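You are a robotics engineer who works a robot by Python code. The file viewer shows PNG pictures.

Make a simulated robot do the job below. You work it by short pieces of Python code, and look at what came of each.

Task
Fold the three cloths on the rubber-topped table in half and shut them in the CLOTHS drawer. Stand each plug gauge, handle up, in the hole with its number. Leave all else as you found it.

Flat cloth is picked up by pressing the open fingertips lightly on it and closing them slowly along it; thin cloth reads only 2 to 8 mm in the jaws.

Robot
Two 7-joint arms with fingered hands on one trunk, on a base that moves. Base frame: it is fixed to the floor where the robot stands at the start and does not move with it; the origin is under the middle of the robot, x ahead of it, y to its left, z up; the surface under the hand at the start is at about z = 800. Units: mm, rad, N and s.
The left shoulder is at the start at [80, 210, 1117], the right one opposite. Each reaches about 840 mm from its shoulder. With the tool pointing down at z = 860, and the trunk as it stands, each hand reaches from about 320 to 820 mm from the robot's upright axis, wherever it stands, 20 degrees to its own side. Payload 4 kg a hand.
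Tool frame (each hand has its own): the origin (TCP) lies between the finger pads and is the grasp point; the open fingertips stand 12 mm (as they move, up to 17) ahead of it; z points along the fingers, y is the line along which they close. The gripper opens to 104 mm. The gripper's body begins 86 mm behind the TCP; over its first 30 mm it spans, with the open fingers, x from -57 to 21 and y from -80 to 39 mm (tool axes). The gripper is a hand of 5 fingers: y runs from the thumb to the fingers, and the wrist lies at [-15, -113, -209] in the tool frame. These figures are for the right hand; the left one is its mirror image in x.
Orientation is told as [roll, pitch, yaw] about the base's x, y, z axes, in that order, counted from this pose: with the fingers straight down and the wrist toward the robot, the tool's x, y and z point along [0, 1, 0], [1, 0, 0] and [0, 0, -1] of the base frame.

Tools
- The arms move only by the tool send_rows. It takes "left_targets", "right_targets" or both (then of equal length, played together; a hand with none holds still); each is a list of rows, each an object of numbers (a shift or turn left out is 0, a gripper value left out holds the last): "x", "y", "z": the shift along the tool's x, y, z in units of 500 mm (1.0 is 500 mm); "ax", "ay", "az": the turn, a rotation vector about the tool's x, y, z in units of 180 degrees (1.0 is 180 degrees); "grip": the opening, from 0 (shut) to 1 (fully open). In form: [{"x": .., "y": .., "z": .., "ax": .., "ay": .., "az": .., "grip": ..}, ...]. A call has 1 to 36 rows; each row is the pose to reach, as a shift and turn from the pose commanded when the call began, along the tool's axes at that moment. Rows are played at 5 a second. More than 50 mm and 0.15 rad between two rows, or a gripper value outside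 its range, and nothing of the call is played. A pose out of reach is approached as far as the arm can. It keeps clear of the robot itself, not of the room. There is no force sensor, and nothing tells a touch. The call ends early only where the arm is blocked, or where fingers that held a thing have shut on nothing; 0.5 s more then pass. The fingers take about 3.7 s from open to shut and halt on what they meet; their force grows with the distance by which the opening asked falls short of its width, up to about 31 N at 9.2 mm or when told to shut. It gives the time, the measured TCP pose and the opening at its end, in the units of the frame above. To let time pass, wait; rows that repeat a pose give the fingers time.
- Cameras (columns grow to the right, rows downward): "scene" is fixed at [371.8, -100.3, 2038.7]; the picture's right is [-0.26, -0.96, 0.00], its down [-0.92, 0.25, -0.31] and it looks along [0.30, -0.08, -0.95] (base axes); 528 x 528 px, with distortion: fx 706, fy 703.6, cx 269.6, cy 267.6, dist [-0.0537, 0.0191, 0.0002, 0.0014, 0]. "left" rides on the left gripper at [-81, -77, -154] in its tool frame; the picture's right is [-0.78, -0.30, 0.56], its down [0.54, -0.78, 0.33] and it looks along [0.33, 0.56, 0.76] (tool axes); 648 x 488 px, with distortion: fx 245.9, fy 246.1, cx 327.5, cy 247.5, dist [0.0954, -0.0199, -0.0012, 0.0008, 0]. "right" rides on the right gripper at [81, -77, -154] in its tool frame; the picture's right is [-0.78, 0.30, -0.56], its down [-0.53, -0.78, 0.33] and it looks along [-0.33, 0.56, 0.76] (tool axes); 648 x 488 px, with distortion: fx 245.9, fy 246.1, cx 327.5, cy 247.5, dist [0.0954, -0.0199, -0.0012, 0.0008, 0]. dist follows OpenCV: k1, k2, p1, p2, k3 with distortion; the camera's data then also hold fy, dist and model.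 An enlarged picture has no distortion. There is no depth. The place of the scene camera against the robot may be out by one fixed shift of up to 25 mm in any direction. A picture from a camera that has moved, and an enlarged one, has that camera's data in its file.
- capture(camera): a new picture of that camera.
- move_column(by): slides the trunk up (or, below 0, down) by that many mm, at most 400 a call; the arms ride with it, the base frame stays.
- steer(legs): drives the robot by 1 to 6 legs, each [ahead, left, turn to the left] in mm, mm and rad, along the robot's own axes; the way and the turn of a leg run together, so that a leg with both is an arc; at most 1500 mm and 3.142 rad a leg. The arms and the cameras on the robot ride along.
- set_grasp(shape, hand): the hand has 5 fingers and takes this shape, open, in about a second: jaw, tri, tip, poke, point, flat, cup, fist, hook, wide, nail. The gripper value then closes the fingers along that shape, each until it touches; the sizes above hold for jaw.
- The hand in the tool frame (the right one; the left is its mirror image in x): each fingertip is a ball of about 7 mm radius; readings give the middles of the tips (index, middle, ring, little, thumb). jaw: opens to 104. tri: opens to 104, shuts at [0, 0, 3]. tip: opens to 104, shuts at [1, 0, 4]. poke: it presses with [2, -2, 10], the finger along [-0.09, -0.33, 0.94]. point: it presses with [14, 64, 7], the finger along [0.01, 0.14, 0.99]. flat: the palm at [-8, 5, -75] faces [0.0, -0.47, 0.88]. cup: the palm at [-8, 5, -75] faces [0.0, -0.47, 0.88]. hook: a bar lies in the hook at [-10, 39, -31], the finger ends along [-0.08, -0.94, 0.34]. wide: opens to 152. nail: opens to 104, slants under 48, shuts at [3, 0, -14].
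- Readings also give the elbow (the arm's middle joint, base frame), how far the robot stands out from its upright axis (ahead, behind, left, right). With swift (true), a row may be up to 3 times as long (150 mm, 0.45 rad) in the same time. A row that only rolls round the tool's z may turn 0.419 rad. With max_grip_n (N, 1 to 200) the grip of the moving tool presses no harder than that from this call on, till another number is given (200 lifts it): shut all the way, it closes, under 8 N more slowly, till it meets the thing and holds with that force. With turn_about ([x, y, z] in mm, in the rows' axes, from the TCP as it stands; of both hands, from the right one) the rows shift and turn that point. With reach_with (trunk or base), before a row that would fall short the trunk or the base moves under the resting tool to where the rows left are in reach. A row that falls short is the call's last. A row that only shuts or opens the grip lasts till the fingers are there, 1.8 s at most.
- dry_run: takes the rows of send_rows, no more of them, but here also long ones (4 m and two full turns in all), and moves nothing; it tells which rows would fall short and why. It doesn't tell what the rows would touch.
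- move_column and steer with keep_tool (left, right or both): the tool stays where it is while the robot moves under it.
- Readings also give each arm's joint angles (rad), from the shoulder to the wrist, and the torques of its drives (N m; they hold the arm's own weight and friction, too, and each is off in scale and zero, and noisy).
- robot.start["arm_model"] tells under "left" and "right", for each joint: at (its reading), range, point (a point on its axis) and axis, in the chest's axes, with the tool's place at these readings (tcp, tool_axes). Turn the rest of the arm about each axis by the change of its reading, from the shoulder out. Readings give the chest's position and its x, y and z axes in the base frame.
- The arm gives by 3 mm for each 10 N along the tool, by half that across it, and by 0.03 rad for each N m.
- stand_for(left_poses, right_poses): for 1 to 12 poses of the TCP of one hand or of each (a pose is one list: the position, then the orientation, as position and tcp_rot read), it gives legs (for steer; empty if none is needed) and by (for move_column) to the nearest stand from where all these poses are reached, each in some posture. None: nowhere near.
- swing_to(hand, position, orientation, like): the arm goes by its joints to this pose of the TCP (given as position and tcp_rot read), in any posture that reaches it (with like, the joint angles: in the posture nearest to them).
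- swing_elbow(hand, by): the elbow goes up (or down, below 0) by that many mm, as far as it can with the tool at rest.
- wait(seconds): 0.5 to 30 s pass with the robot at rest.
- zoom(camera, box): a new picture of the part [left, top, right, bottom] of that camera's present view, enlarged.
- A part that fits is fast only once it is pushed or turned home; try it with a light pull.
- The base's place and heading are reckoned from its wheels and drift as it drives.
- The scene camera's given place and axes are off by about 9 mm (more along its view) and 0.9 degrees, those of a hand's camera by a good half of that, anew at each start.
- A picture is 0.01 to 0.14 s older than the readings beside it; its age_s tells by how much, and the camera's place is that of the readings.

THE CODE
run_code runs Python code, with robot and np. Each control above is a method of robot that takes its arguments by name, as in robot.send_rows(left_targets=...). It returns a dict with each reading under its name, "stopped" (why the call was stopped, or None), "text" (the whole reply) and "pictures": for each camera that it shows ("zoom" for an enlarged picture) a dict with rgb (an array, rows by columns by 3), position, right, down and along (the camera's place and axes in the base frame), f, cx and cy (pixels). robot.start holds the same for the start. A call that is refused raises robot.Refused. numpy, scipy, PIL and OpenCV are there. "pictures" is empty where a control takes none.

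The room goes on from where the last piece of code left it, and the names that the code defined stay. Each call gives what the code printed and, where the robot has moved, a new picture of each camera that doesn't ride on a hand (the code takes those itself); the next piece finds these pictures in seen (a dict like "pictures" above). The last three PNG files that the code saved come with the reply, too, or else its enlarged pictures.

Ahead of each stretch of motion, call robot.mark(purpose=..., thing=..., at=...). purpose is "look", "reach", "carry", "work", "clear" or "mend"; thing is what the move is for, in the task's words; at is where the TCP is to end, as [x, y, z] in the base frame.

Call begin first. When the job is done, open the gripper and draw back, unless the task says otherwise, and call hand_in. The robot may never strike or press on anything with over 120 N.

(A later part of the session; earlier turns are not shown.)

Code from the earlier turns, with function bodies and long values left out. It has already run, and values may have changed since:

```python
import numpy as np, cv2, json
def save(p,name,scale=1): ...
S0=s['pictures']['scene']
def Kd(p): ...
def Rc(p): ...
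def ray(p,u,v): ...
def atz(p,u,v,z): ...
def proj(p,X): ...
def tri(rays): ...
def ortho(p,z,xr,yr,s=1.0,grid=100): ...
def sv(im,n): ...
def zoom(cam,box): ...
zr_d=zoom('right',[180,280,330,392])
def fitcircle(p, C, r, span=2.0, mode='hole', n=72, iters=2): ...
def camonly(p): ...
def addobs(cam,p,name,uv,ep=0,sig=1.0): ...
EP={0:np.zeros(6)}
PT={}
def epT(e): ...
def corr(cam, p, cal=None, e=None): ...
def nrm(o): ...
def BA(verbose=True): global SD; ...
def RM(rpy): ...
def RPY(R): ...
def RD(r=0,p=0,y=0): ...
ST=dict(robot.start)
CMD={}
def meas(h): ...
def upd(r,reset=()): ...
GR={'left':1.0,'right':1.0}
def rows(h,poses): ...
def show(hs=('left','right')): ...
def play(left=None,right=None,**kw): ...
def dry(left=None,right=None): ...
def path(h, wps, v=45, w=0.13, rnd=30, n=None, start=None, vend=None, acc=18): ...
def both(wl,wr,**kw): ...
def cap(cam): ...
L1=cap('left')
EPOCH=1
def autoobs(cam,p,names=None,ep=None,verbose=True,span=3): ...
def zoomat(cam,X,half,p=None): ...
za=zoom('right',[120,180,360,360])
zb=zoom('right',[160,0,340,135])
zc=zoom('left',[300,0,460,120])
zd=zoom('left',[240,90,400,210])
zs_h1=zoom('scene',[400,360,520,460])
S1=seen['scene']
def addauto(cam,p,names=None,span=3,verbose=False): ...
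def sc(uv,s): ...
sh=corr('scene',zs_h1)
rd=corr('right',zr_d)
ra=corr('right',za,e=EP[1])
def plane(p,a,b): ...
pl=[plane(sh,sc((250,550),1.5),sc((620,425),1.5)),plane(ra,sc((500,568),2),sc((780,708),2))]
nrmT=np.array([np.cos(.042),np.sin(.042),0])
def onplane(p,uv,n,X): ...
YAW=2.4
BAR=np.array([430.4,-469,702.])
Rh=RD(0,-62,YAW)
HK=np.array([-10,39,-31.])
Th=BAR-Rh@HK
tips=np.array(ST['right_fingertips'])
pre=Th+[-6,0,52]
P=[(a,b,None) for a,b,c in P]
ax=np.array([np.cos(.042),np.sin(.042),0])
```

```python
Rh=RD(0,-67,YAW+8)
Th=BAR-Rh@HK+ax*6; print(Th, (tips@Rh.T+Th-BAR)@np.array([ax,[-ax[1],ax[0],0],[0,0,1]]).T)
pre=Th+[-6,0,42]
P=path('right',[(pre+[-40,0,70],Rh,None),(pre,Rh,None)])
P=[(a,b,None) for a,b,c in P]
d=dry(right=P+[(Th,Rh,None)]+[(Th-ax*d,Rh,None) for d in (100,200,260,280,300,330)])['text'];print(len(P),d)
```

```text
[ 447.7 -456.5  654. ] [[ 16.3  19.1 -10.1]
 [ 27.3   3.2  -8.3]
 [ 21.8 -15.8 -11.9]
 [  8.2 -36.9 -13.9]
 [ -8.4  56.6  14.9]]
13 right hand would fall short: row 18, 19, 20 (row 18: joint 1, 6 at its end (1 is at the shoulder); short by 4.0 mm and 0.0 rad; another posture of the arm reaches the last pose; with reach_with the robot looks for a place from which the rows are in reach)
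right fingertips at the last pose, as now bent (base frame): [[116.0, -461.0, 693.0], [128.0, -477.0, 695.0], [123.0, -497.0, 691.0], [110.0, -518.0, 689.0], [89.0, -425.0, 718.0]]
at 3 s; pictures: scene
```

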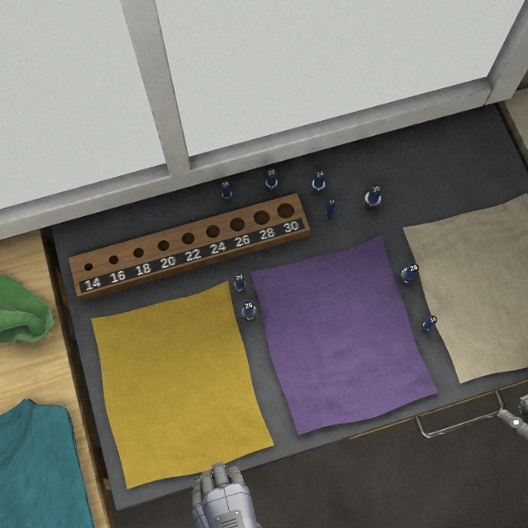

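```python
play(right=P);show(['right'])
R2=cap('right');zs=zoom('scene',[400,360,520,460])
zr=zoomat('right',BAR,130,R2)
save(R2,'a.png',1.5);save(zs,'b.png',1.5);save(zr,'c.png',1.5)
```

```text
right [ 441.5 -455.9  696.8] [ -0.1 -67.   10.3] w 39.8 err [-0.2  0.6  0.8] q [1.23, 0.29, -0.61, 0.73, 2.4, -1.18, -2.38] elb [8.0, -346.0, 825.0]
t 7.0 stopped None base [-96.8, -70.5, 0.044] chest [-95.4, -72.3, 1117.1]
at 7 s; pictures: scene, a.png, b.png, c.png
```

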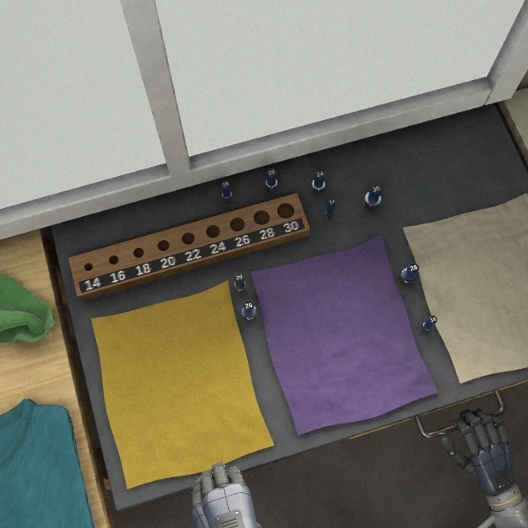

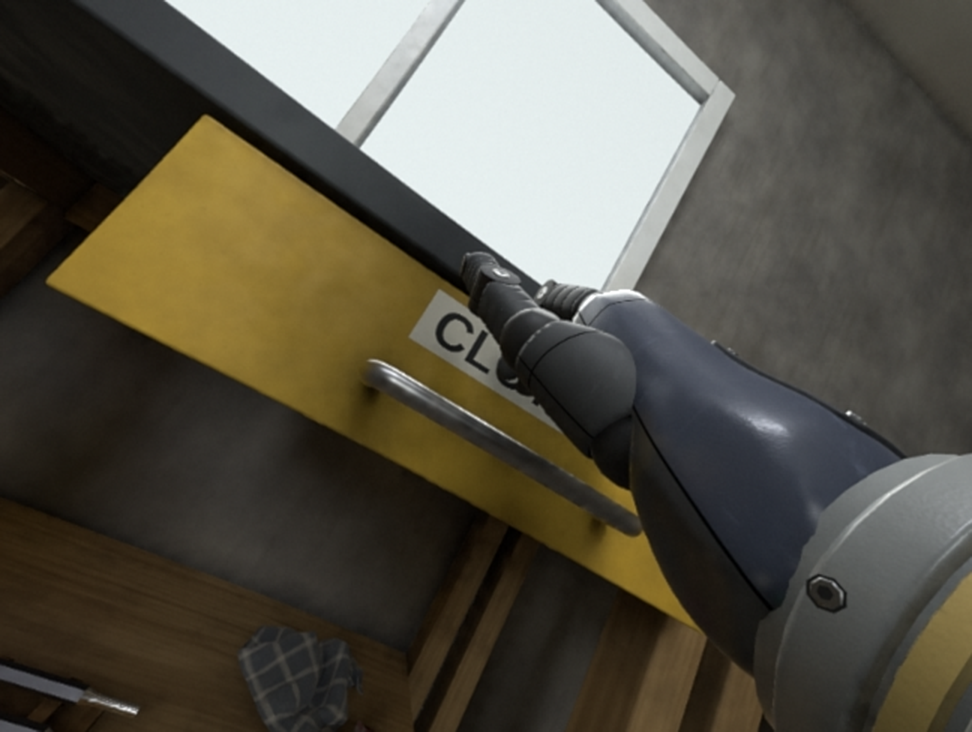

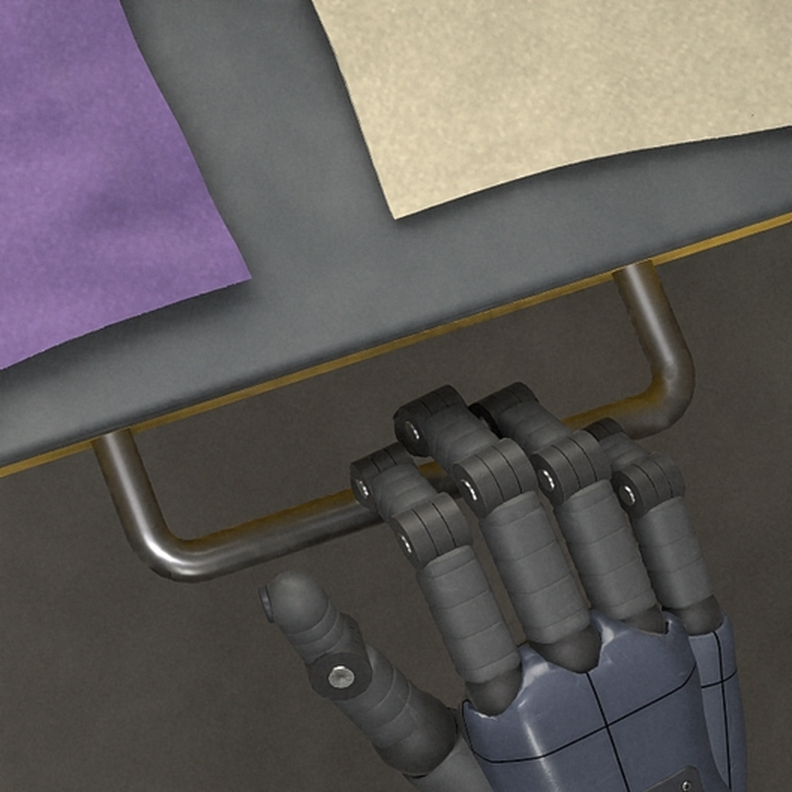

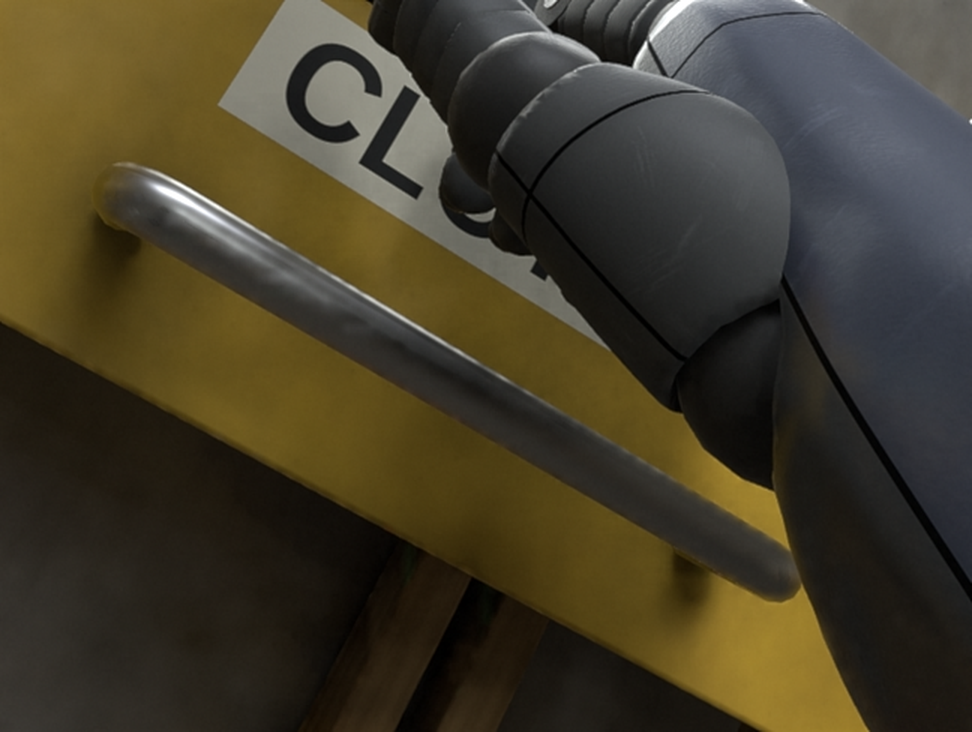

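```python
addobs('right',R2,'lab1',sc((440,290),1.5),1,0.8);addobs('right',zr,'lab2',sc((218,104),1.5),1)
addobs('right',R2,'dBL',sc((46,282),1.5),1,0.8);addobs('right',za,'dBL',sc((107,248),2),1)
addobs('left',L1,'dBL',sc((831,331),1.5),1,1.0)
BA()
for n in ('pNR','eNL','bNRb','h14','h30','lab1','lab2','dBL'): print(n,PT[n],SD[n])
sh=corr('scene',zs_h1);rr=corr('right',zr,e=EP[1])
pl=[plane(sh,sc((250,550),1.5),sc((620,425),1.5)),plane(rr,sc((200,232),1.5),sc((720,540),1.5))]
for y in (-400,-469,-530):
    A=np.array([pl[0][0],pl[1][0],[0,1,0]]);print('bar',np.linalg.solve(A,[pl[0][1],pl[1][1],y]))
def tipsW(h):
    p,R=meas(h);return np.array(ST[h+'_fingertips'])@R.T+p
print(tipsW('right'));print(proj(corr('scene',zs),tipsW('right'))*1.5)
print(onplane(corr('right',R2,e=EP[1]),sc((207,115),1.5),nrmT,PT['lab1']))
```

```text
rms mm 0.42 worst [('left', 'dBL', 1, np.float64(1.9)), ('left', 'pFL', 1, np.float64(1.7)), ('right', 'bNRb', 1, np.float64(1.4)), ('right', 'bNR', 0, np.float64(1.2)), ('right', 'bNRb', 0, np.float64(1.1))]
scene [-19.9   1.1  17.1] [-0.88, 0.04, 0.56] sd [5.2 6.4 7. ]
left [-0.7  1.3  6.8] [0.22, 0.54, -0.39] sd [2.1 2.  2.2]
right [ 3.3  1.8 -0.2] [-0.03, -0.34, -0.11] sd [2.4 2.1 2.3]
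ep 1 [-0.8 -1.1  0. ] [0.03, 0.01, -0.02]
pNR [ 492.3 -415.6  804. ] [1.9 2.9 2.8]
eNL [ 497.4 -458.6  801.5] [2.  3.1 2.9]
bNRb [ 831.9 -279.5  799.3] [2.2 2.9 2.1]
h14 [862.4 124.  830.6] [2.8 3.3 1.9]
h30 [ 878.5 -246.7  830.7] [2.4 2.9 1.9]
lab1 [ 469.2 -396.9  759.5] [1.8 2.8 2. ]
lab2 [ 469.5 -397.1  726. ] [1.8 2.8 1.9]
dBL [ 465.  -261.8  662.9] [1.8 2.6 1.7]
bar [ 428.3 -400.   696.7]
bar [ 432.  -469.   696.9]
bar [ 435.3 -530.   697. ]
[[ 437.1 -448.5  733.7]
 [ 448.2 -464.2  735.6]
 [ 443.6 -484.3  732.1]
 [ 430.  -504.2  728.3]
 [ 413.1 -410.6  756.7]]
[[371.2 480.8]
 [412.9 426. ]
 [483.6 424.9]
 [564.1 456.3]
 [289.9 595.3]]
[ 463.6 -263.1  765.6]
at 7 s; pictures: none, as the robot has not moved
```

```python
BAR=np.array([432,-469,697.])
p0=CMD['right'][0]; Tin=p0+ax*13.5+[0,0,-47]
robot.mark(purpose='reach',thing='CLOTHS drawer',at=Tin.tolist())
def nog(P): return [(a,b,None) for a,b,c in P]
play(right=nog(path('right',[(p0+ax*13.5+[0,0,-14],None,None),(Tin,None,None)],v=15,acc=8,rnd=6)));show(['right']);print(ST['right_fingertips'])
e=meas('right')[0]-CMD['right'][0]
if np.linalg.norm(e)<4:
    robot.mark(purpose='work',thing='CLOTHS drawer',at=(Tin-ax*190).tolist())
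    play(right=nog(path('right',[(Tin-ax*190,None,None)],v=22,acc=5)));show(['right']);print(ST['right_fingertips'],ST['right_joint torques'])
R3=cap('right');save(R3,'a.png',1.5);L3=cap('left');save(L3,'b.png',1.5)
```

```text
right [ 457.5 -455.1  652.4] [ -1.8 -66.9  12.3] w 40.0 err [2.3 0.8 3.4] q [0.93, 0.47, -0.4, 0.28, 2.5, -1.35, -2.58] elb [62.0, -375.0, 841.0]
t 8.6 stopped None base [-96.8, -70.5, 0.044] chest [-95.4, -71.7, 1116.8]
[[8.0, 32.8, -17.2], [-9.4, 37.7, -10.5], [-28.4, 31.3, -16.5], [-47.3, 23.2, -29.8], [49.6, 47.4, -41.8]]
at 9 s; pictures: scene, a.png, b.png
```

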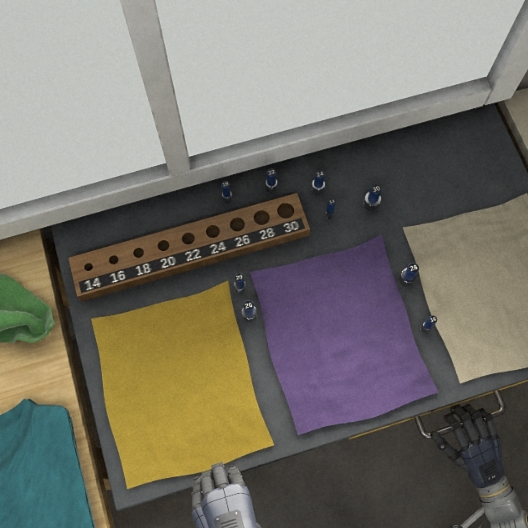

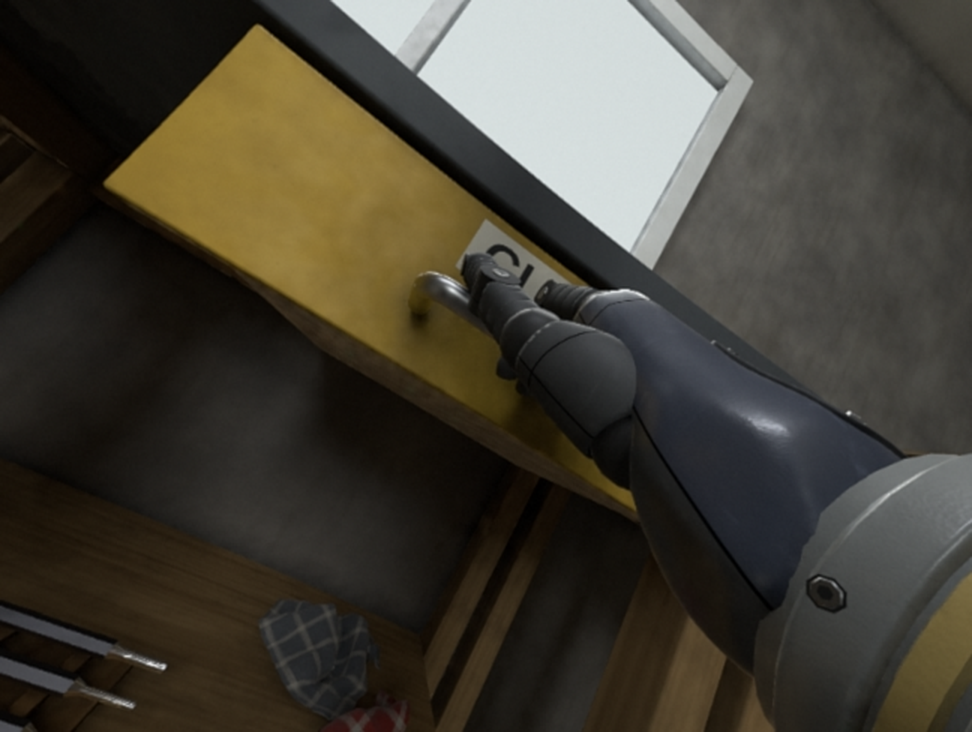

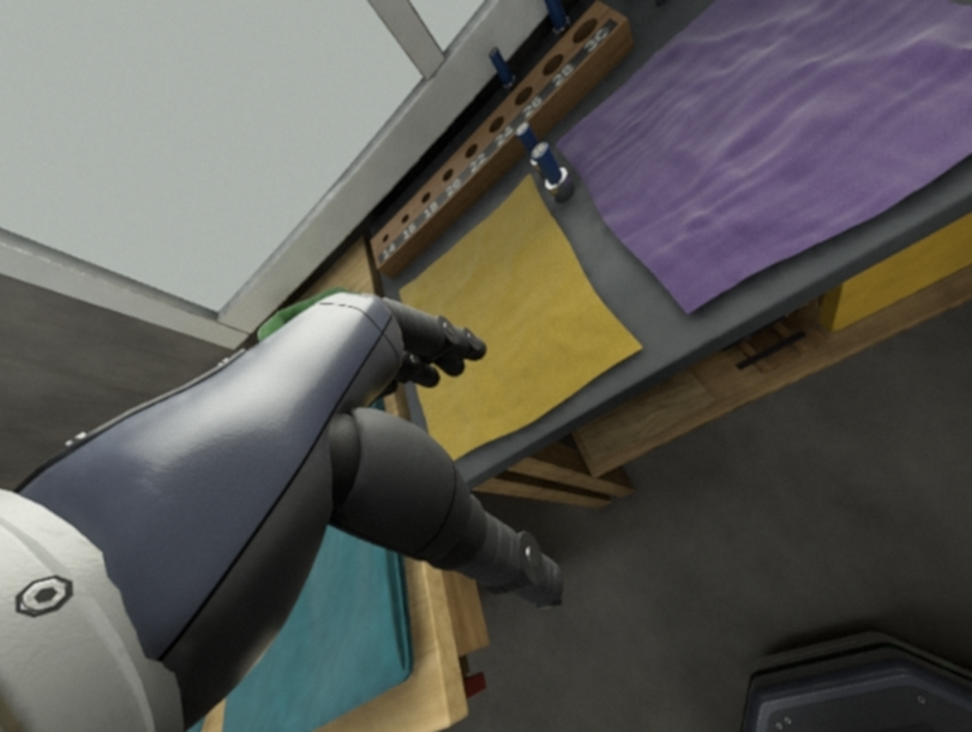

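```python
zs=zoom('scene',[400,360,520,460]);save(zs,'a.png',1.5)
zr=zoom('right',[250,130,410,290]);save(zr,'b.png',1.5)
print(tipsW('right'),ST['right_joint torques'])
# underside of the drawer from this low view
q=corr('right',R3,e=EP[1]);print(q['position'],[atz(q,*sc(uv,1.5),663) for uv in ((105,186),(262,293),(325,350),(530,475))])
```

```text
[[ 453.  -447.3  689.2]
 [ 464.2 -462.9  691.3]
 [ 459.8 -483.1  688. ]
 [ 448.2 -504.6  686. ]
 [ 428.6 -409.3  711.8]] [1.6, 6.42, 0.69, 2.03, 0.43, 0.06, 0.24]
[ 270.8 -411.3  641.1] [array([ 470. , -258.5,  663. ]), array([ 527.3, -306.3,  663. ]), array([ 763.4, -301.8,  663. ]), array([ 830.6, -641.1,  663. ])]
at 9 s; pictures: a.png, b.png
```

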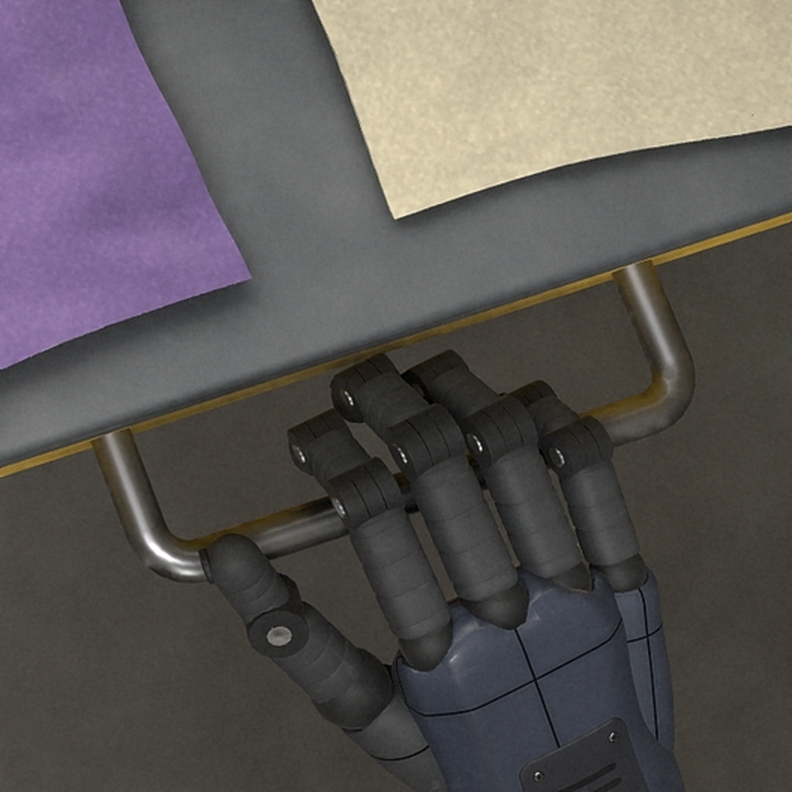

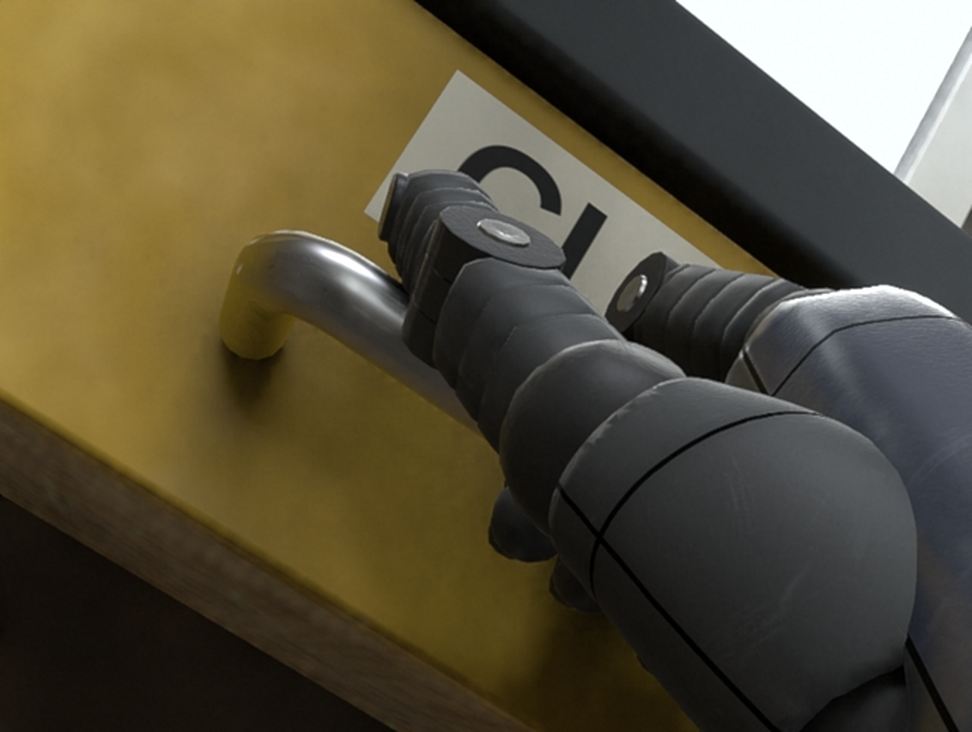

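```python
robot.mark(purpose='work',thing='CLOTHS drawer',at=(Tin-ax*205).tolist())
play(right=nog(path('right',[(Tin-ax*205+[0,0,2],None,None)],v=22,acc=5)));show(['right']);print(ST['right_fingertips'],ST['right_joint torques'])
R3=cap('right');save(R3,'a.png',1.5);L3=cap('left');save(L3,'b.png',1.5)
```

```text
right [ 252.8 -463.7  653. ] [ -1.6 -66.2  12.7] w 39.8 err [2.5 0.9 2. ] q [1.64, 0.1, -0.18, 0.75, 1.74, -1.77, -2.28] elb [-12.0, -288.0, 817.0]
t 11.7 stopped None base [-96.8, -70.5, 0.044] chest [-95.0, -71.7, 1116.9]
[[8.0, 32.8, -17.2], [-9.4, 37.7, -10.5], [-28.4, 31.3, -16.5], [-47.0, 20.6, -31.1], [49.6, 47.4, -41.8]] [2.81, 2.8, 1.87, 1.9, -0.11, -0.32, 0.27]
at 12 s; pictures: scene, a.png, b.png
```

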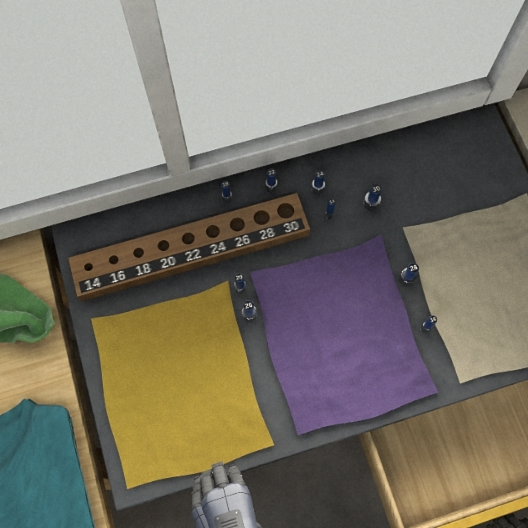

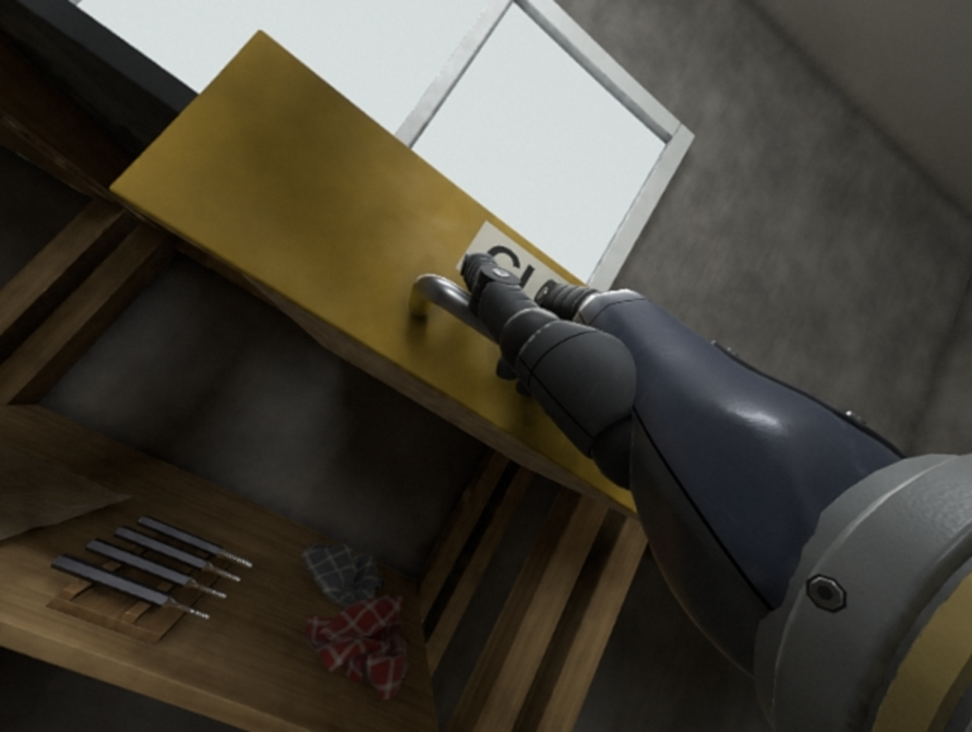

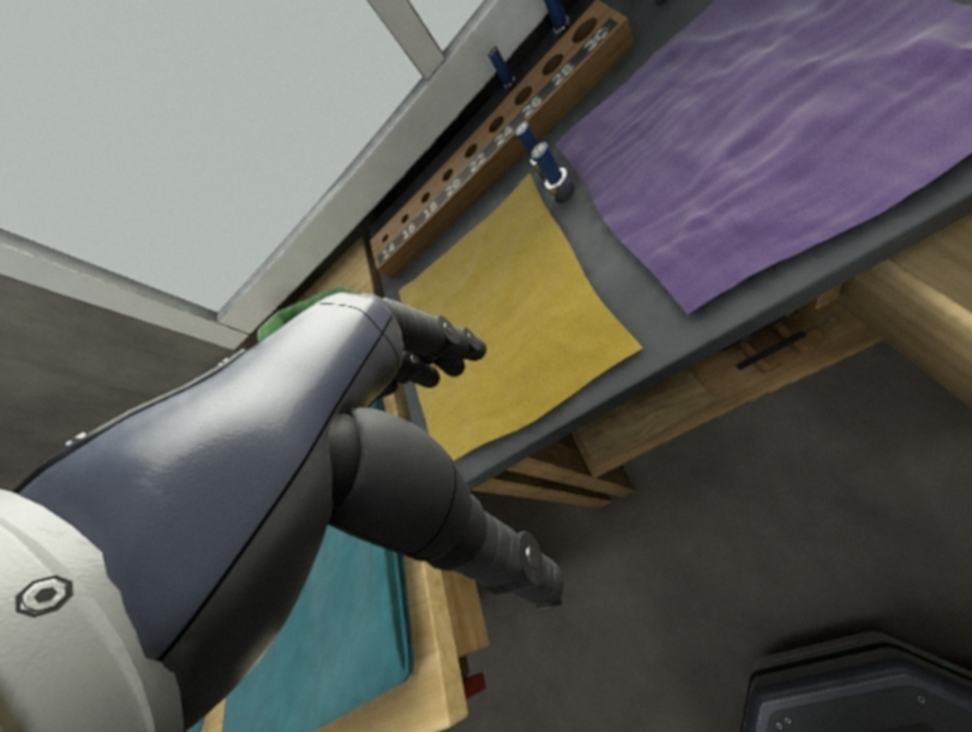

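```python
p1,Ra=CMD['right']; bar1=BAR-ax*200; hk=Ra.T@(bar1-p1); print(hk)
def hookpose(d,pitch,yaw=YAW+8,dz=0):
    R=RD(0,pitch,yaw); return (BAR-ax*d-R@hk+[0,0,dz],R,None)
print(dry(right=[hookpose(225,-64),hookpose(250,-60),hookpose(275,-56),hookpose(300,-52),hookpose(320,-50)])['text'])
robot.mark(purpose='work',thing='CLOTHS drawer',at=hookpose(250,-60)[0].tolist())
play(right=nog(path('right',[hookpose(250,-60,dz=1)],v=11,acc=5,w=0.05)));show(['right']);print(ST['right_fingertips'],ST['right_joint torques'])
```

```text
[ -9.4  34.5 -36.6]
right hand would fall short: row 5 (row 5: joint 1, 6 at its end (1 is at the shoulder); short by 16.0 mm and 0.017 rad; another posture of the arm reaches the last pose; with reach_with the robot looks for a place from which the rows are in reach)
right fingertips at the last pose, as now bent (base frame): [[123.0, -462.0, 684.0], [134.0, -478.0, 683.0], [129.0, -497.0, 682.0], [114.0, -519.0, 684.0], [107.0, -422.0, 711.0]]
right [ 198.  -466.1  651. ] [ -0.2 -59.4  11.5] w 40.0 err [3.3 1.6 1.1] q [1.78, 0.04, -0.07, 0.92, 1.5, -1.88, -2.18] elb [-9.0, -271.0, 816.0]
t 13.5 stopped None base [-96.8, -70.6, 0.044] chest [-94.7, -72.3, 1116.9]
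[[8.0, 32.8, -17.2], [-9.4, 37.7, -10.5], [-28.4, 31.3, -16.5], [-46.3, 20.6, -30.4], [49.6, 47.4, -41.8]] [2.82, 2.84, 1.96, 3.72, 0.51, -1.19, 0.12]
at 13 s; pictures: scene
```

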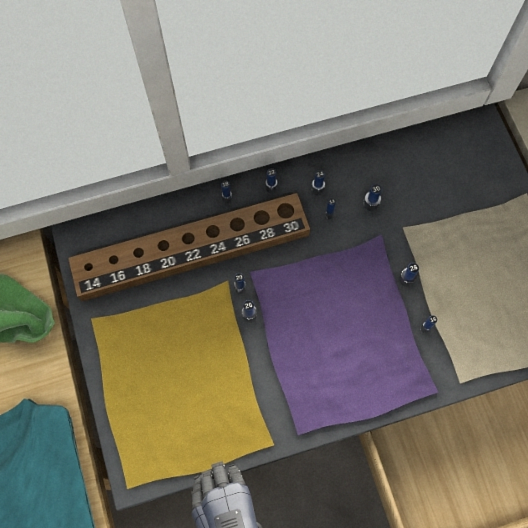

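```python
DO=250
robot.mark(purpose='work',thing='CLOTHS drawer',at=hookpose(295,-53)[0].tolist())
for d,pt in ((263,-58),(279,-55.5),(295,-53)):
    play(right=nog(path('right',[hookpose(d,pt,dz=1)],v=8,acc=8,w=0.05,n=2)));show(['right']);print(ST['right_joint torques'])
    e=(meas('right')[0]-CMD['right'][0])@ax; DO=d-max(e-3,0)
    if e>5.5 or ST['stopped']: break
print(DO)
R3=cap('right');save(R3,'a.png',1.5)
```

```text
right [ 182.9 -467.   650.5] [  0.1 -57.2  11.3] w 40.0 err [2.8 1.5 1.1] q [1.81, 0.04, -0.04, 0.96, 1.44, -1.91, -2.16] elb [-7.0, -269.0, 816.0]
t 14.3 stopped None base [-96.8, -70.5, 0.044] chest [-94.9, -72.2, 1116.9]
[2.34, 3.29, 1.64, 4.36, 0.71, -0.96, 0.13]
right [ 165.1 -467.9  649.9] [  0.4 -54.9  11.2] w 40.0 err [3.1 1.7 1. ] q [1.84, 0.04, -0.01, 0.99, 1.37, -1.95, -2.14] elb [-6.0, -268.0, 816.0]
t 15.0 stopped None base [-96.8, -70.5, 0.044] chest [-94.9, -72.3, 1116.9]
[2.82, 4.39, 2.1, 3.8, 0.53, -1.1, 0.09]
right [ 147.1 -468.5  648.9] [  0.  -52.4  11.6] w 39.8 err [3.2 2.2 0.4] q [1.87, 0.04, 0.03, 1.02, 1.31, -1.99, -2.14] elb [-6.0, -269.0, 816.0]
t 15.8 stopped None base [-96.8, -70.5, 0.044] chest [-94.8, -72.3, 1116.9]
[2.63, 4.34, 2.18, 4.09, 0.86, -0.94, 0.05]
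294.69489950749687
at 16 s; pictures: scene, a.png
```

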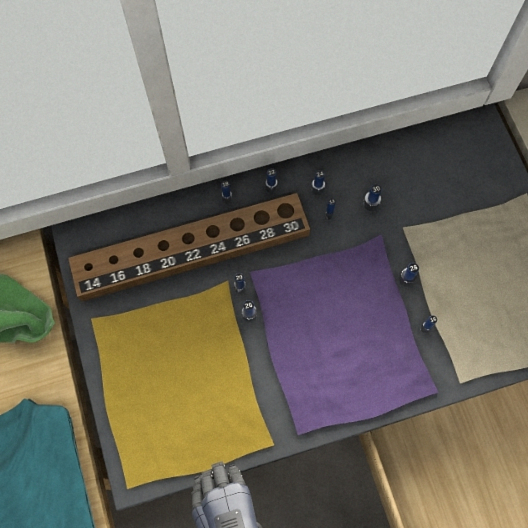

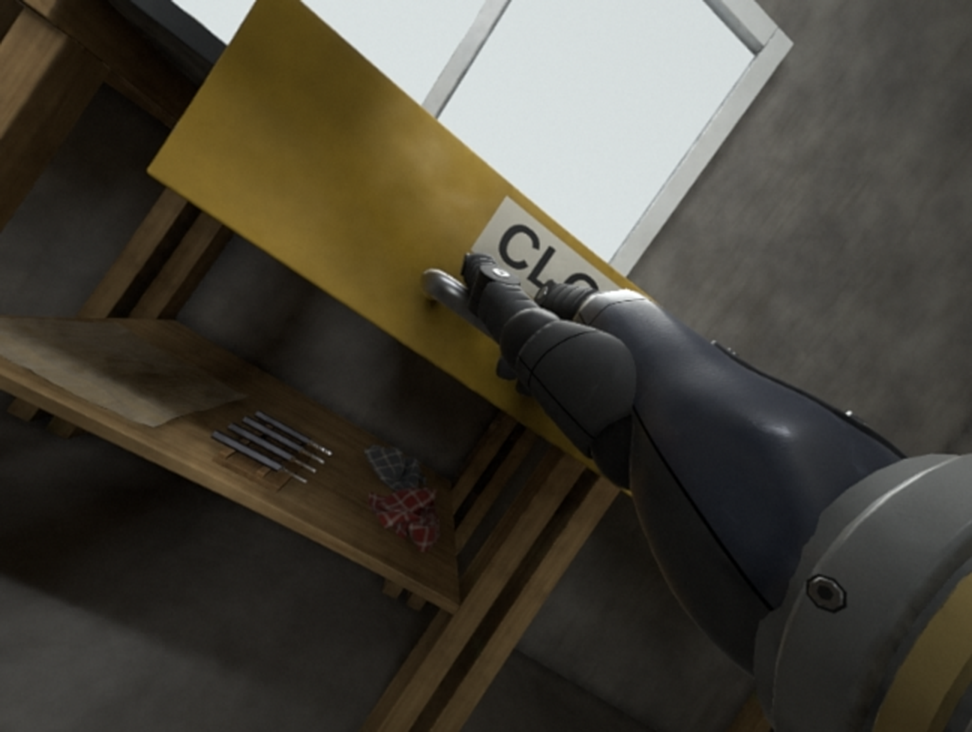

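```python
S2=seen['scene']
def clothmask(p,kind):
    hsv=cv2.cvtColor(p,cv2.COLOR_RGB2HSV).astype(int);h,s_,v=hsv[...,0],hsv[...,1],hsv[...,2]
    if kind=='y': m=(h>17)&(h<32)&(s_>150)&(v>95)
    if kind=='p': m=(h>120)&(h<150)&(s_>50)&(v>70)
    if kind=='e': m=(h>12)&(h<32)&(s_>25)&(s_<90)&(v>95)
    m=cv2.morphologyEx(m.astype('u1'),cv2.MORPH_OPEN,np.ones((3,3)))
    n,lab,st,_=cv2.connectedComponentsWithStats(m);return lab==1+np.argmax(st[1:,4])
def edges(p,kind,ys,z=803,xr=(440,830),yr=(-730,160)):
    m=clothmask(ortho(p,z,xr,yr,1,0),kind);out={}
    for y in ys:
        c=np.where(m[:,int(yr[1]-y)])[0]
        if len(c): out[y]=(xr[1]-c.max(),xr[1]-c.min(),xr[1]-(c.max()+c.min())/2)
    return m,out
q=corr('scene',S0)
for k,ys,q in (('y',(135,95,55,15,-25,-65,-105),corr('scene',S2)),('p',(-165,-205,-245,-285,-325,-365,-405),corr('scene',S2)),('e',(-465,-505,-545,-585,-665),corr('scene',S1))):
    m,o=edges(q,k,ys);print(k,{a:tuple(map(float,b)) for a,b in o.items()})
    for x in (560,635,700):
        c=np.where(m[830-x])[0];print('  x',x,160-c.min(),160-c.max())
print({k:PT[k].round(0).tolist() for k in PT if k[0]=='g'})
p1,Ra=CMD['right']
Pu=nog(path('right',[(p1+[2,0,30],None,None),(p1+[0,0,130],RD(0,-40,YAW+8),None),(p1+[60,30,240],RD(0,-20,YAW+8),None)],rnd=15))
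print(len(Pu),dry(right=Pu)['text'])
RR_=RD(8,0,YAW+7);RL_=RD(-8,0,YAW-7)
print(dry(right=[Pu[3],Pu[-1],([625,-65,880],RR_,None),([625,-65,812],RR_,None),([625,-65,1040],RR_,None)],left=[CMD['left']+(None,)]*2+[([625,95,880],RL_,None),([625,95,812],RL_,None),([625,95,1040],RL_,None)])['text'])
```

```text
y {135: (523.0, 773.0, 648.0), 95: (477.0, 769.0, 623.0), 55: (475.0, 769.0, 622.0), 15: (471.0, 770.0, 620.5), -25: (479.0, 770.0, 624.5), -65: (479.0, 772.0, 625.5), -105: (482.0, 779.0, 630.5)}
  x 560 138 -105
  x 635 142 -107
  x 700 136 -106
p {-165: (486.0, 789.0, 637.5), -205: (487.0, 786.0, 636.5), -245: (485.0, 786.0, 635.5), -285: (481.0, 788.0, 634.5), -325: (484.0, 786.0, 635.0), -365: (489.0, 788.0, 638.5), -405: (492.0, 798.0, 645.0)}
  x 560 -157 -406
  x 635 -152 -407
  x 700 -157 -405
e {-465: (498.0, 801.0, 649.5), -505: (500.0, 798.0, 649.0), -545: (497.0, 798.0, 647.5), -585: (501.0, 800.0, 650.5), -665: (705.0, 802.0, 753.5)}
  x 560 -456 -608
  x 635 -449 -637
  x 700 -453 -663
{'g14': [860.0, -327.0, 865.0], 'g16': [607.0, -431.0, 865.0], 'g18': [943.0, -151.0, 865.0], 'g20': [763.0, -131.0, 865.0], 'g22': [944.0, -237.0, 865.0], 'g24': [919.0, -321.0, 866.0], 'g26': [710.0, -135.0, 866.0], 'g28': [703.0, -428.0, 866.0], 'g30': [864.0, -411.0, 865.0]}
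8 every row is in reach
right fingertips at the last pose, as now bent (base frame): [[227.0, -427.0, 916.0], [236.0, -443.0, 911.0], [232.0, -462.0, 915.0], [221.0, -484.0, 926.0], [225.0, -384.0, 944.0]]
every row is in reach
left fingertips at the last pose, as now bent (base frame): [[682.0, 86.0, 1038.0], [684.0, 102.0, 1035.0], [687.0, 120.0, 1036.0], [685.0, 137.0, 1053.0], [566.0, 101.0, 1038.0]]
right fingertips at the last pose, as now bent (base frame): [[657.0, -53.0, 1058.0], [664.0, -69.0, 1049.0], [661.0, -88.0, 1052.0], [654.0, -110.0, 1064.0], [665.0, -13.0, 1088.0]]
at 16 s; pictures: scene
```

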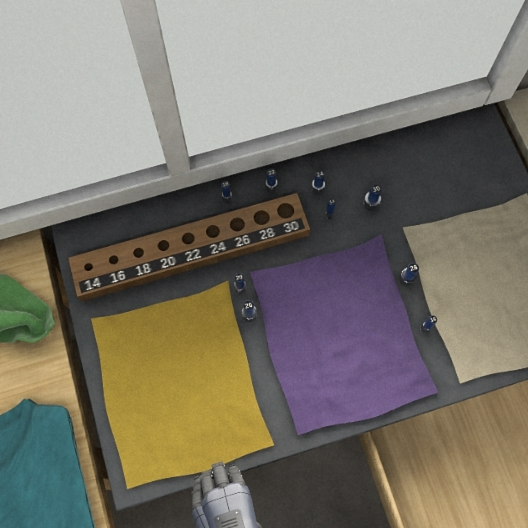

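```python
robot.mark(purpose='clear',thing='CLOTHS drawer',at=Pu[-1][0].tolist())
Pu=nog(path('right',[(p1+[2,0,32],None,None),(p1+[0,0,130],RD(0,-40,YAW+8),None),(p1+[70,30,250],RD(0,-15,YAW+8),None)],rnd=15,acc=12))
play(right=Pu);show(['right'])
upd(robot.set_grasp(shape='jaw',hand='right'));GR['right']=1.0;print(ST['right_fingertips'],ST['right_grip_width'])
R4=cap('right');save(R4,'a.png',1.5)
```

```text
right [ 213.5 -438.8  899.2] [  0.3 -14.9  10.2] w 39.8 err [-0.4  1.9  0.7] q [1.41, 0.24, -0.09, 2.26, 1.07, -2.01, -0.71] elb [1.0, -328.0, 821.0]
t 18.2 stopped None base [-96.8, -70.5, 0.044] chest [-95.9, -72.3, 1116.7]
[[6.7, 56.4, 4.3], [-11.1, 59.1, 4.2], [-27.1, 56.6, 0.3], [-43.9, 53.7, -18.2], [4.8, -55.6, 2.9]] 96.9
at 19 s; pictures: scene, a.png
```

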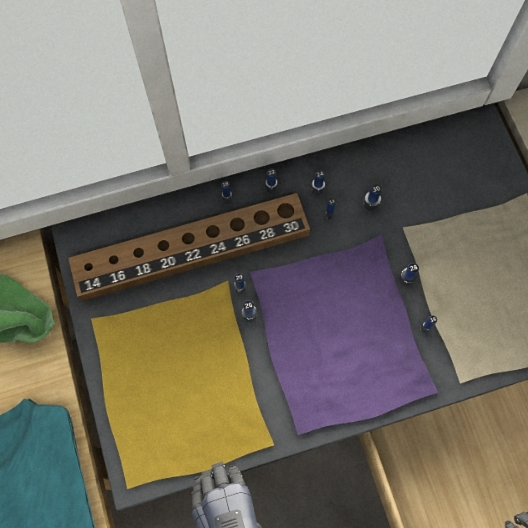

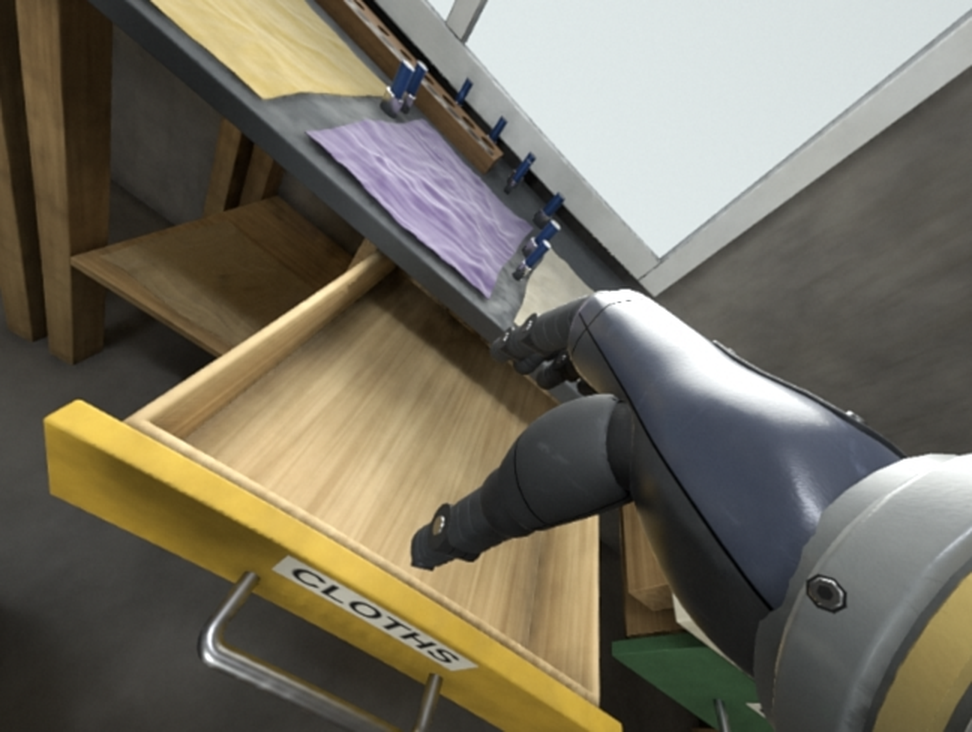

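```python
z_a=zoom('right',[20,140,290,342]); z_b=zoom('right',[270,330,480,488]); z_s=zoom('scene',[340,380,490,528])
sv(cv2.resize(z_a['rgb'],None,fx=1.5,fy=1.5,interpolation=cv2.INTER_CUBIC),'a.png');save(z_b,'b.png',1.5);save(z_s,'c.png',1.5)
print(corr('right',R4,e=EP[1])['position'])
```

```text
[  84.7 -384.1 1029.5]
at 21 s; pictures: a.png, b.png, c.png
```

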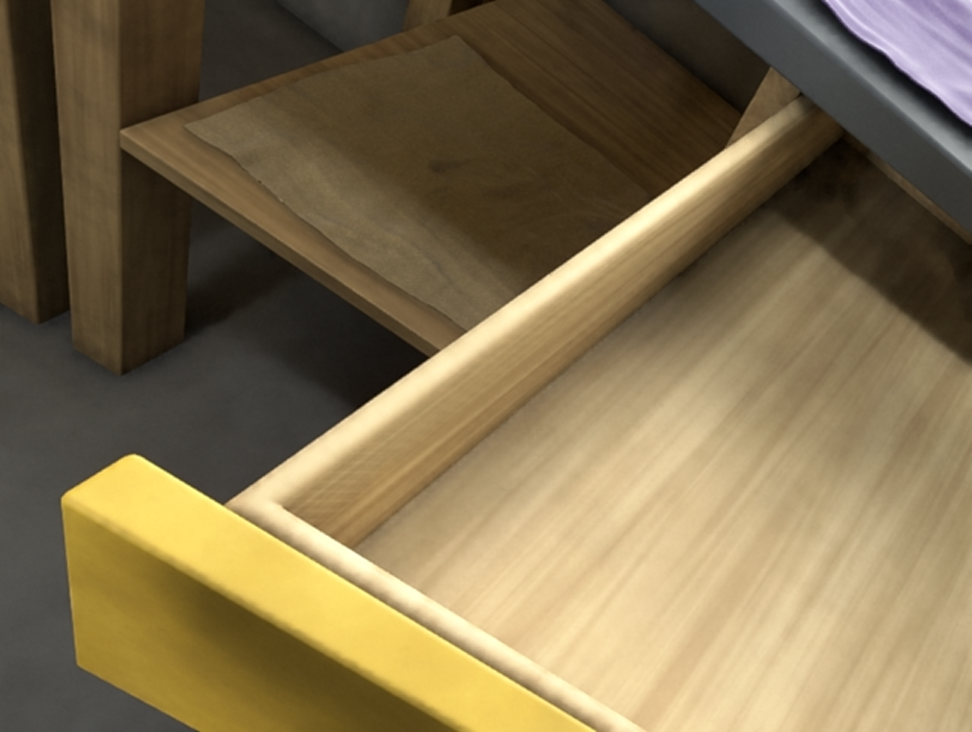

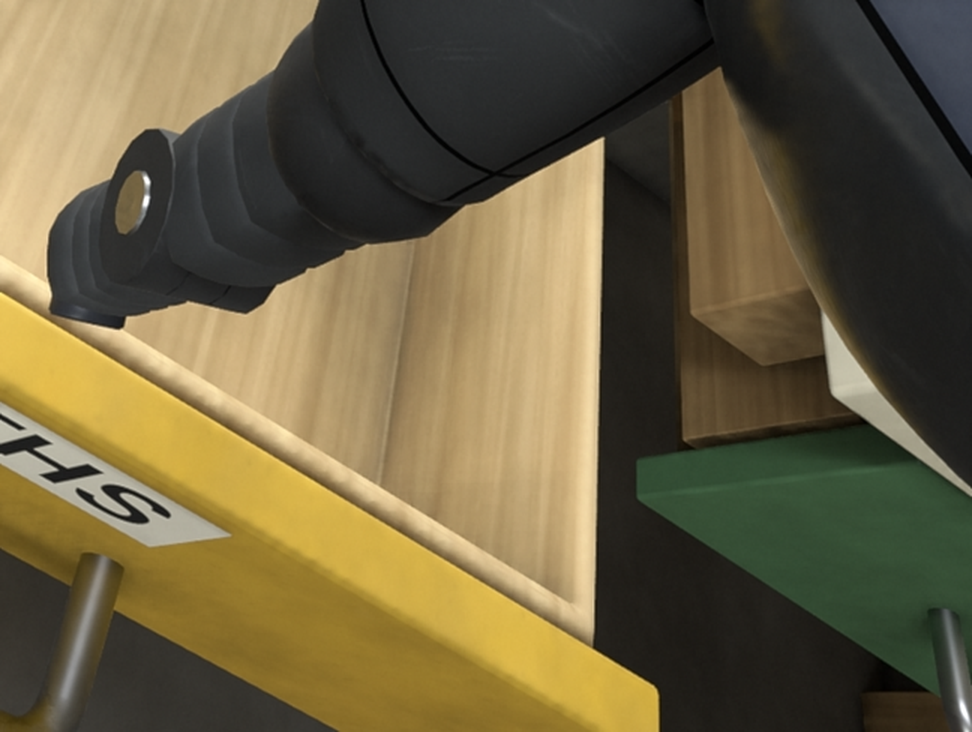

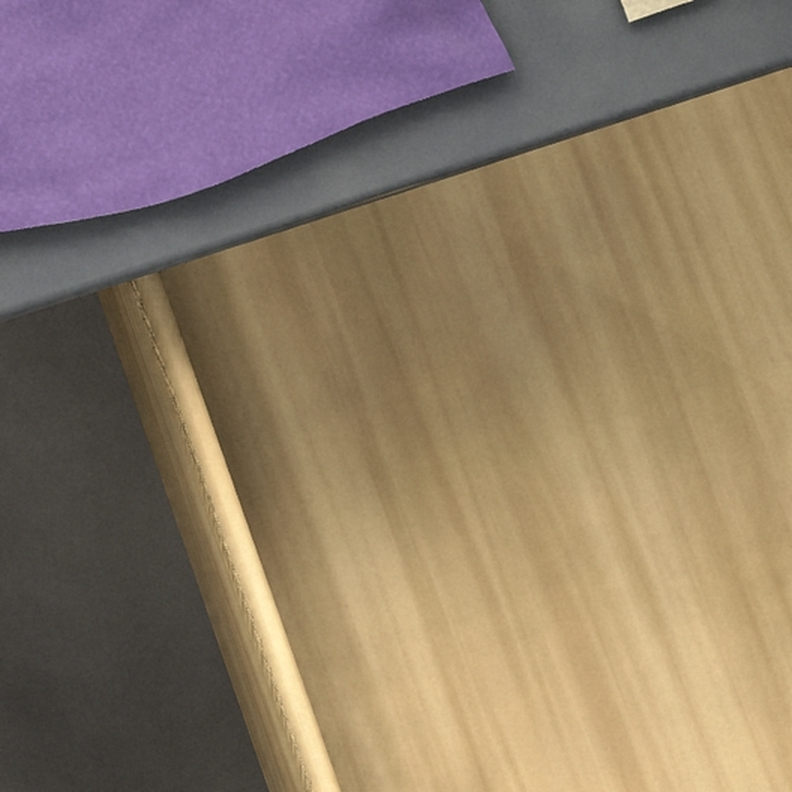

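```python
qa=corr('right',z_a,e=EP[1]);qb=corr('right',z_b,e=EP[1]);qs=corr('scene',z_s)
ay=np.array([-ax[1],ax[0],0])
print('front top corners',atz(qa,*sc((62,497),1.5),766),atz(qa,*sc((136,454),1.5),766),atz(qb,*sc((658,690),1.5),766))
pl=[plane(qs,sc((162,272),1.5),sc((340,790),1.5)),plane(qa,sc((283,503),1.5),sc((815,108),1.5))]
for x in (220,450): print('left wall inner top',np.linalg.solve(np.array([pl[0][0],pl[1][0],[1,0,0]]),[pl[0][1],pl[1][1],x]))
W=np.linalg.solve(np.array([pl[0][0],pl[1][0],[1,0,0]]),[pl[0][1],pl[1][1],300])
print('floor left',onplane(qa,sc((360,545),1.5),ay,W),onplane(qa,sc((690,268),1.5),ay,W))
cR=atz(qb,*sc((575,605),1.5),W[2]);print('inner corners',atz(qa,*sc((283,503),1.5),W[2]),cR)
print('floor right',onplane(qb,sc((382,480),1.5),ay,cR),onplane(qb,sc((412,245),1.5),ay,cR))
print('green',atz(qb,*sc((637,495),1.5),766),atz(qb,*sc((637,460),1.5),766))
GL=np.array([623.5,96,0]);GRr=np.array([627,-64,0])
robot.mark(purpose='reach',thing='yellow cloth',at=[625,16,815])
g0=46/104
Pl,Pr=both([(GL+[-60,10,930],RL_,g0),(GL+[0,0,850],RL_,g0)],[([380,-300,950],RD(4,-5,YAW+8),0.7),(GRr+[-50,-25,935],RR_,g0),(GRr+[0,0,850],RR_,g0)],rnd=40)
print(len(Pl),dry(left=Pl,right=Pr)['text'])
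```

```text
front top corners [ 166.  -275.4  766. ] [ 181.  -275.2  766. ] [ 198.9 -696.5  766. ]
left wall inner top [ 220.  -299.7  758.9]
left wall inner top [ 450.  -290.9  760.2]
floor left [ 230.3 -299.6  670.6] [ 429.5 -291.2  667.4]
inner corners [ 192.4 -300.9  759.4] [ 207.7 -671.6  759.4]
floor right [ 244.7 -670.   673.3] [ 324.7 -666.7  670.6]
green [ 239.7 -686.8  766. ] [ 248.6 -686.4  766. ]
16 every row is in reach
left fingertips at the last pose, as now bent (base frame): [[681.0, 86.0, 848.0], [683.0, 103.0, 845.0], [685.0, 120.0, 846.0], [684.0, 138.0, 863.0], [565.0, 102.0, 848.0]]
right fingertips at the last pose, as now bent (base frame): [[683.0, -47.0, 848.0], [687.0, -64.0, 845.0], [691.0, -81.0, 846.0], [691.0, -98.0, 863.0], [569.0, -72.0, 849.0]]
at 21 s; pictures: scene
```

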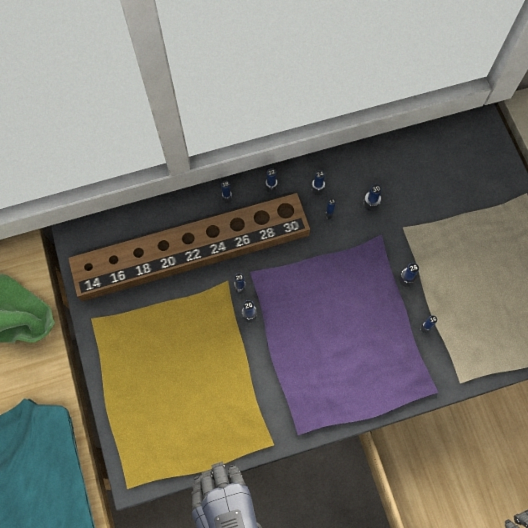

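```python
play(left=Pl,right=Pr);show();print(ST['left_fingertips'],ST['right_fingertips']);print(tipsW('left'),tipsW('right'))
L5=cap('left');R5=cap('right');save(L5,'a.png',1.5);save(R5,'b.png',1.5)
```

```text
left [623.6  98.2 850.1] [-8.1  0.1 -4.6] w 45.9 err [0.1 2.2 0.1] q [-0.35, 1.24, 1.01, 0.77, -0.55, -1.15, -0.42] elb [235.0, 41.0, 1010.0]
right [627.3 -62.6 850.1] [7.8 0.2 9.3] w 45.9 err [0.3 1.4 0.1] q [-0.06, 1.17, -0.56, 0.68, 0.44, -1.11, 0.35] elb [261.0, -260.1, 984.0]
t 27.7 stopped None base [-96.8, -70.5, 0.044] chest [-93.3, -70.6, 1116.6]
[[-6.1, 29.9, 4.2], [10.4, 30.4, 3.8], [27.0, 30.9, 0.2], [43.1, 33.0, -12.5], [-0.2, -31.2, 2.9]] [[5.6, 29.7, 4.0], [-11.0, 29.8, 4.6], [-27.1, 31.2, -0.1], [-42.7, 32.8, -12.0], [0.1, -31.0, 3.6]]
[[652.9  89.2 846.7]
 [654.7 105.5 844.8]
 [656.5 122.3 846. ]
 [660.1 139.8 856.4]
 [592.4 100.1 847.3]] [[ 655.6  -51.8  846.8]
 [ 658.3  -67.9  844. ]
 [ 662.4  -84.1  846.4]
 [ 666.8 -100.7  856.1]
 [ 596.6  -67.   846.6]]
at 28 s; pictures: scene, a.png, b.png
```

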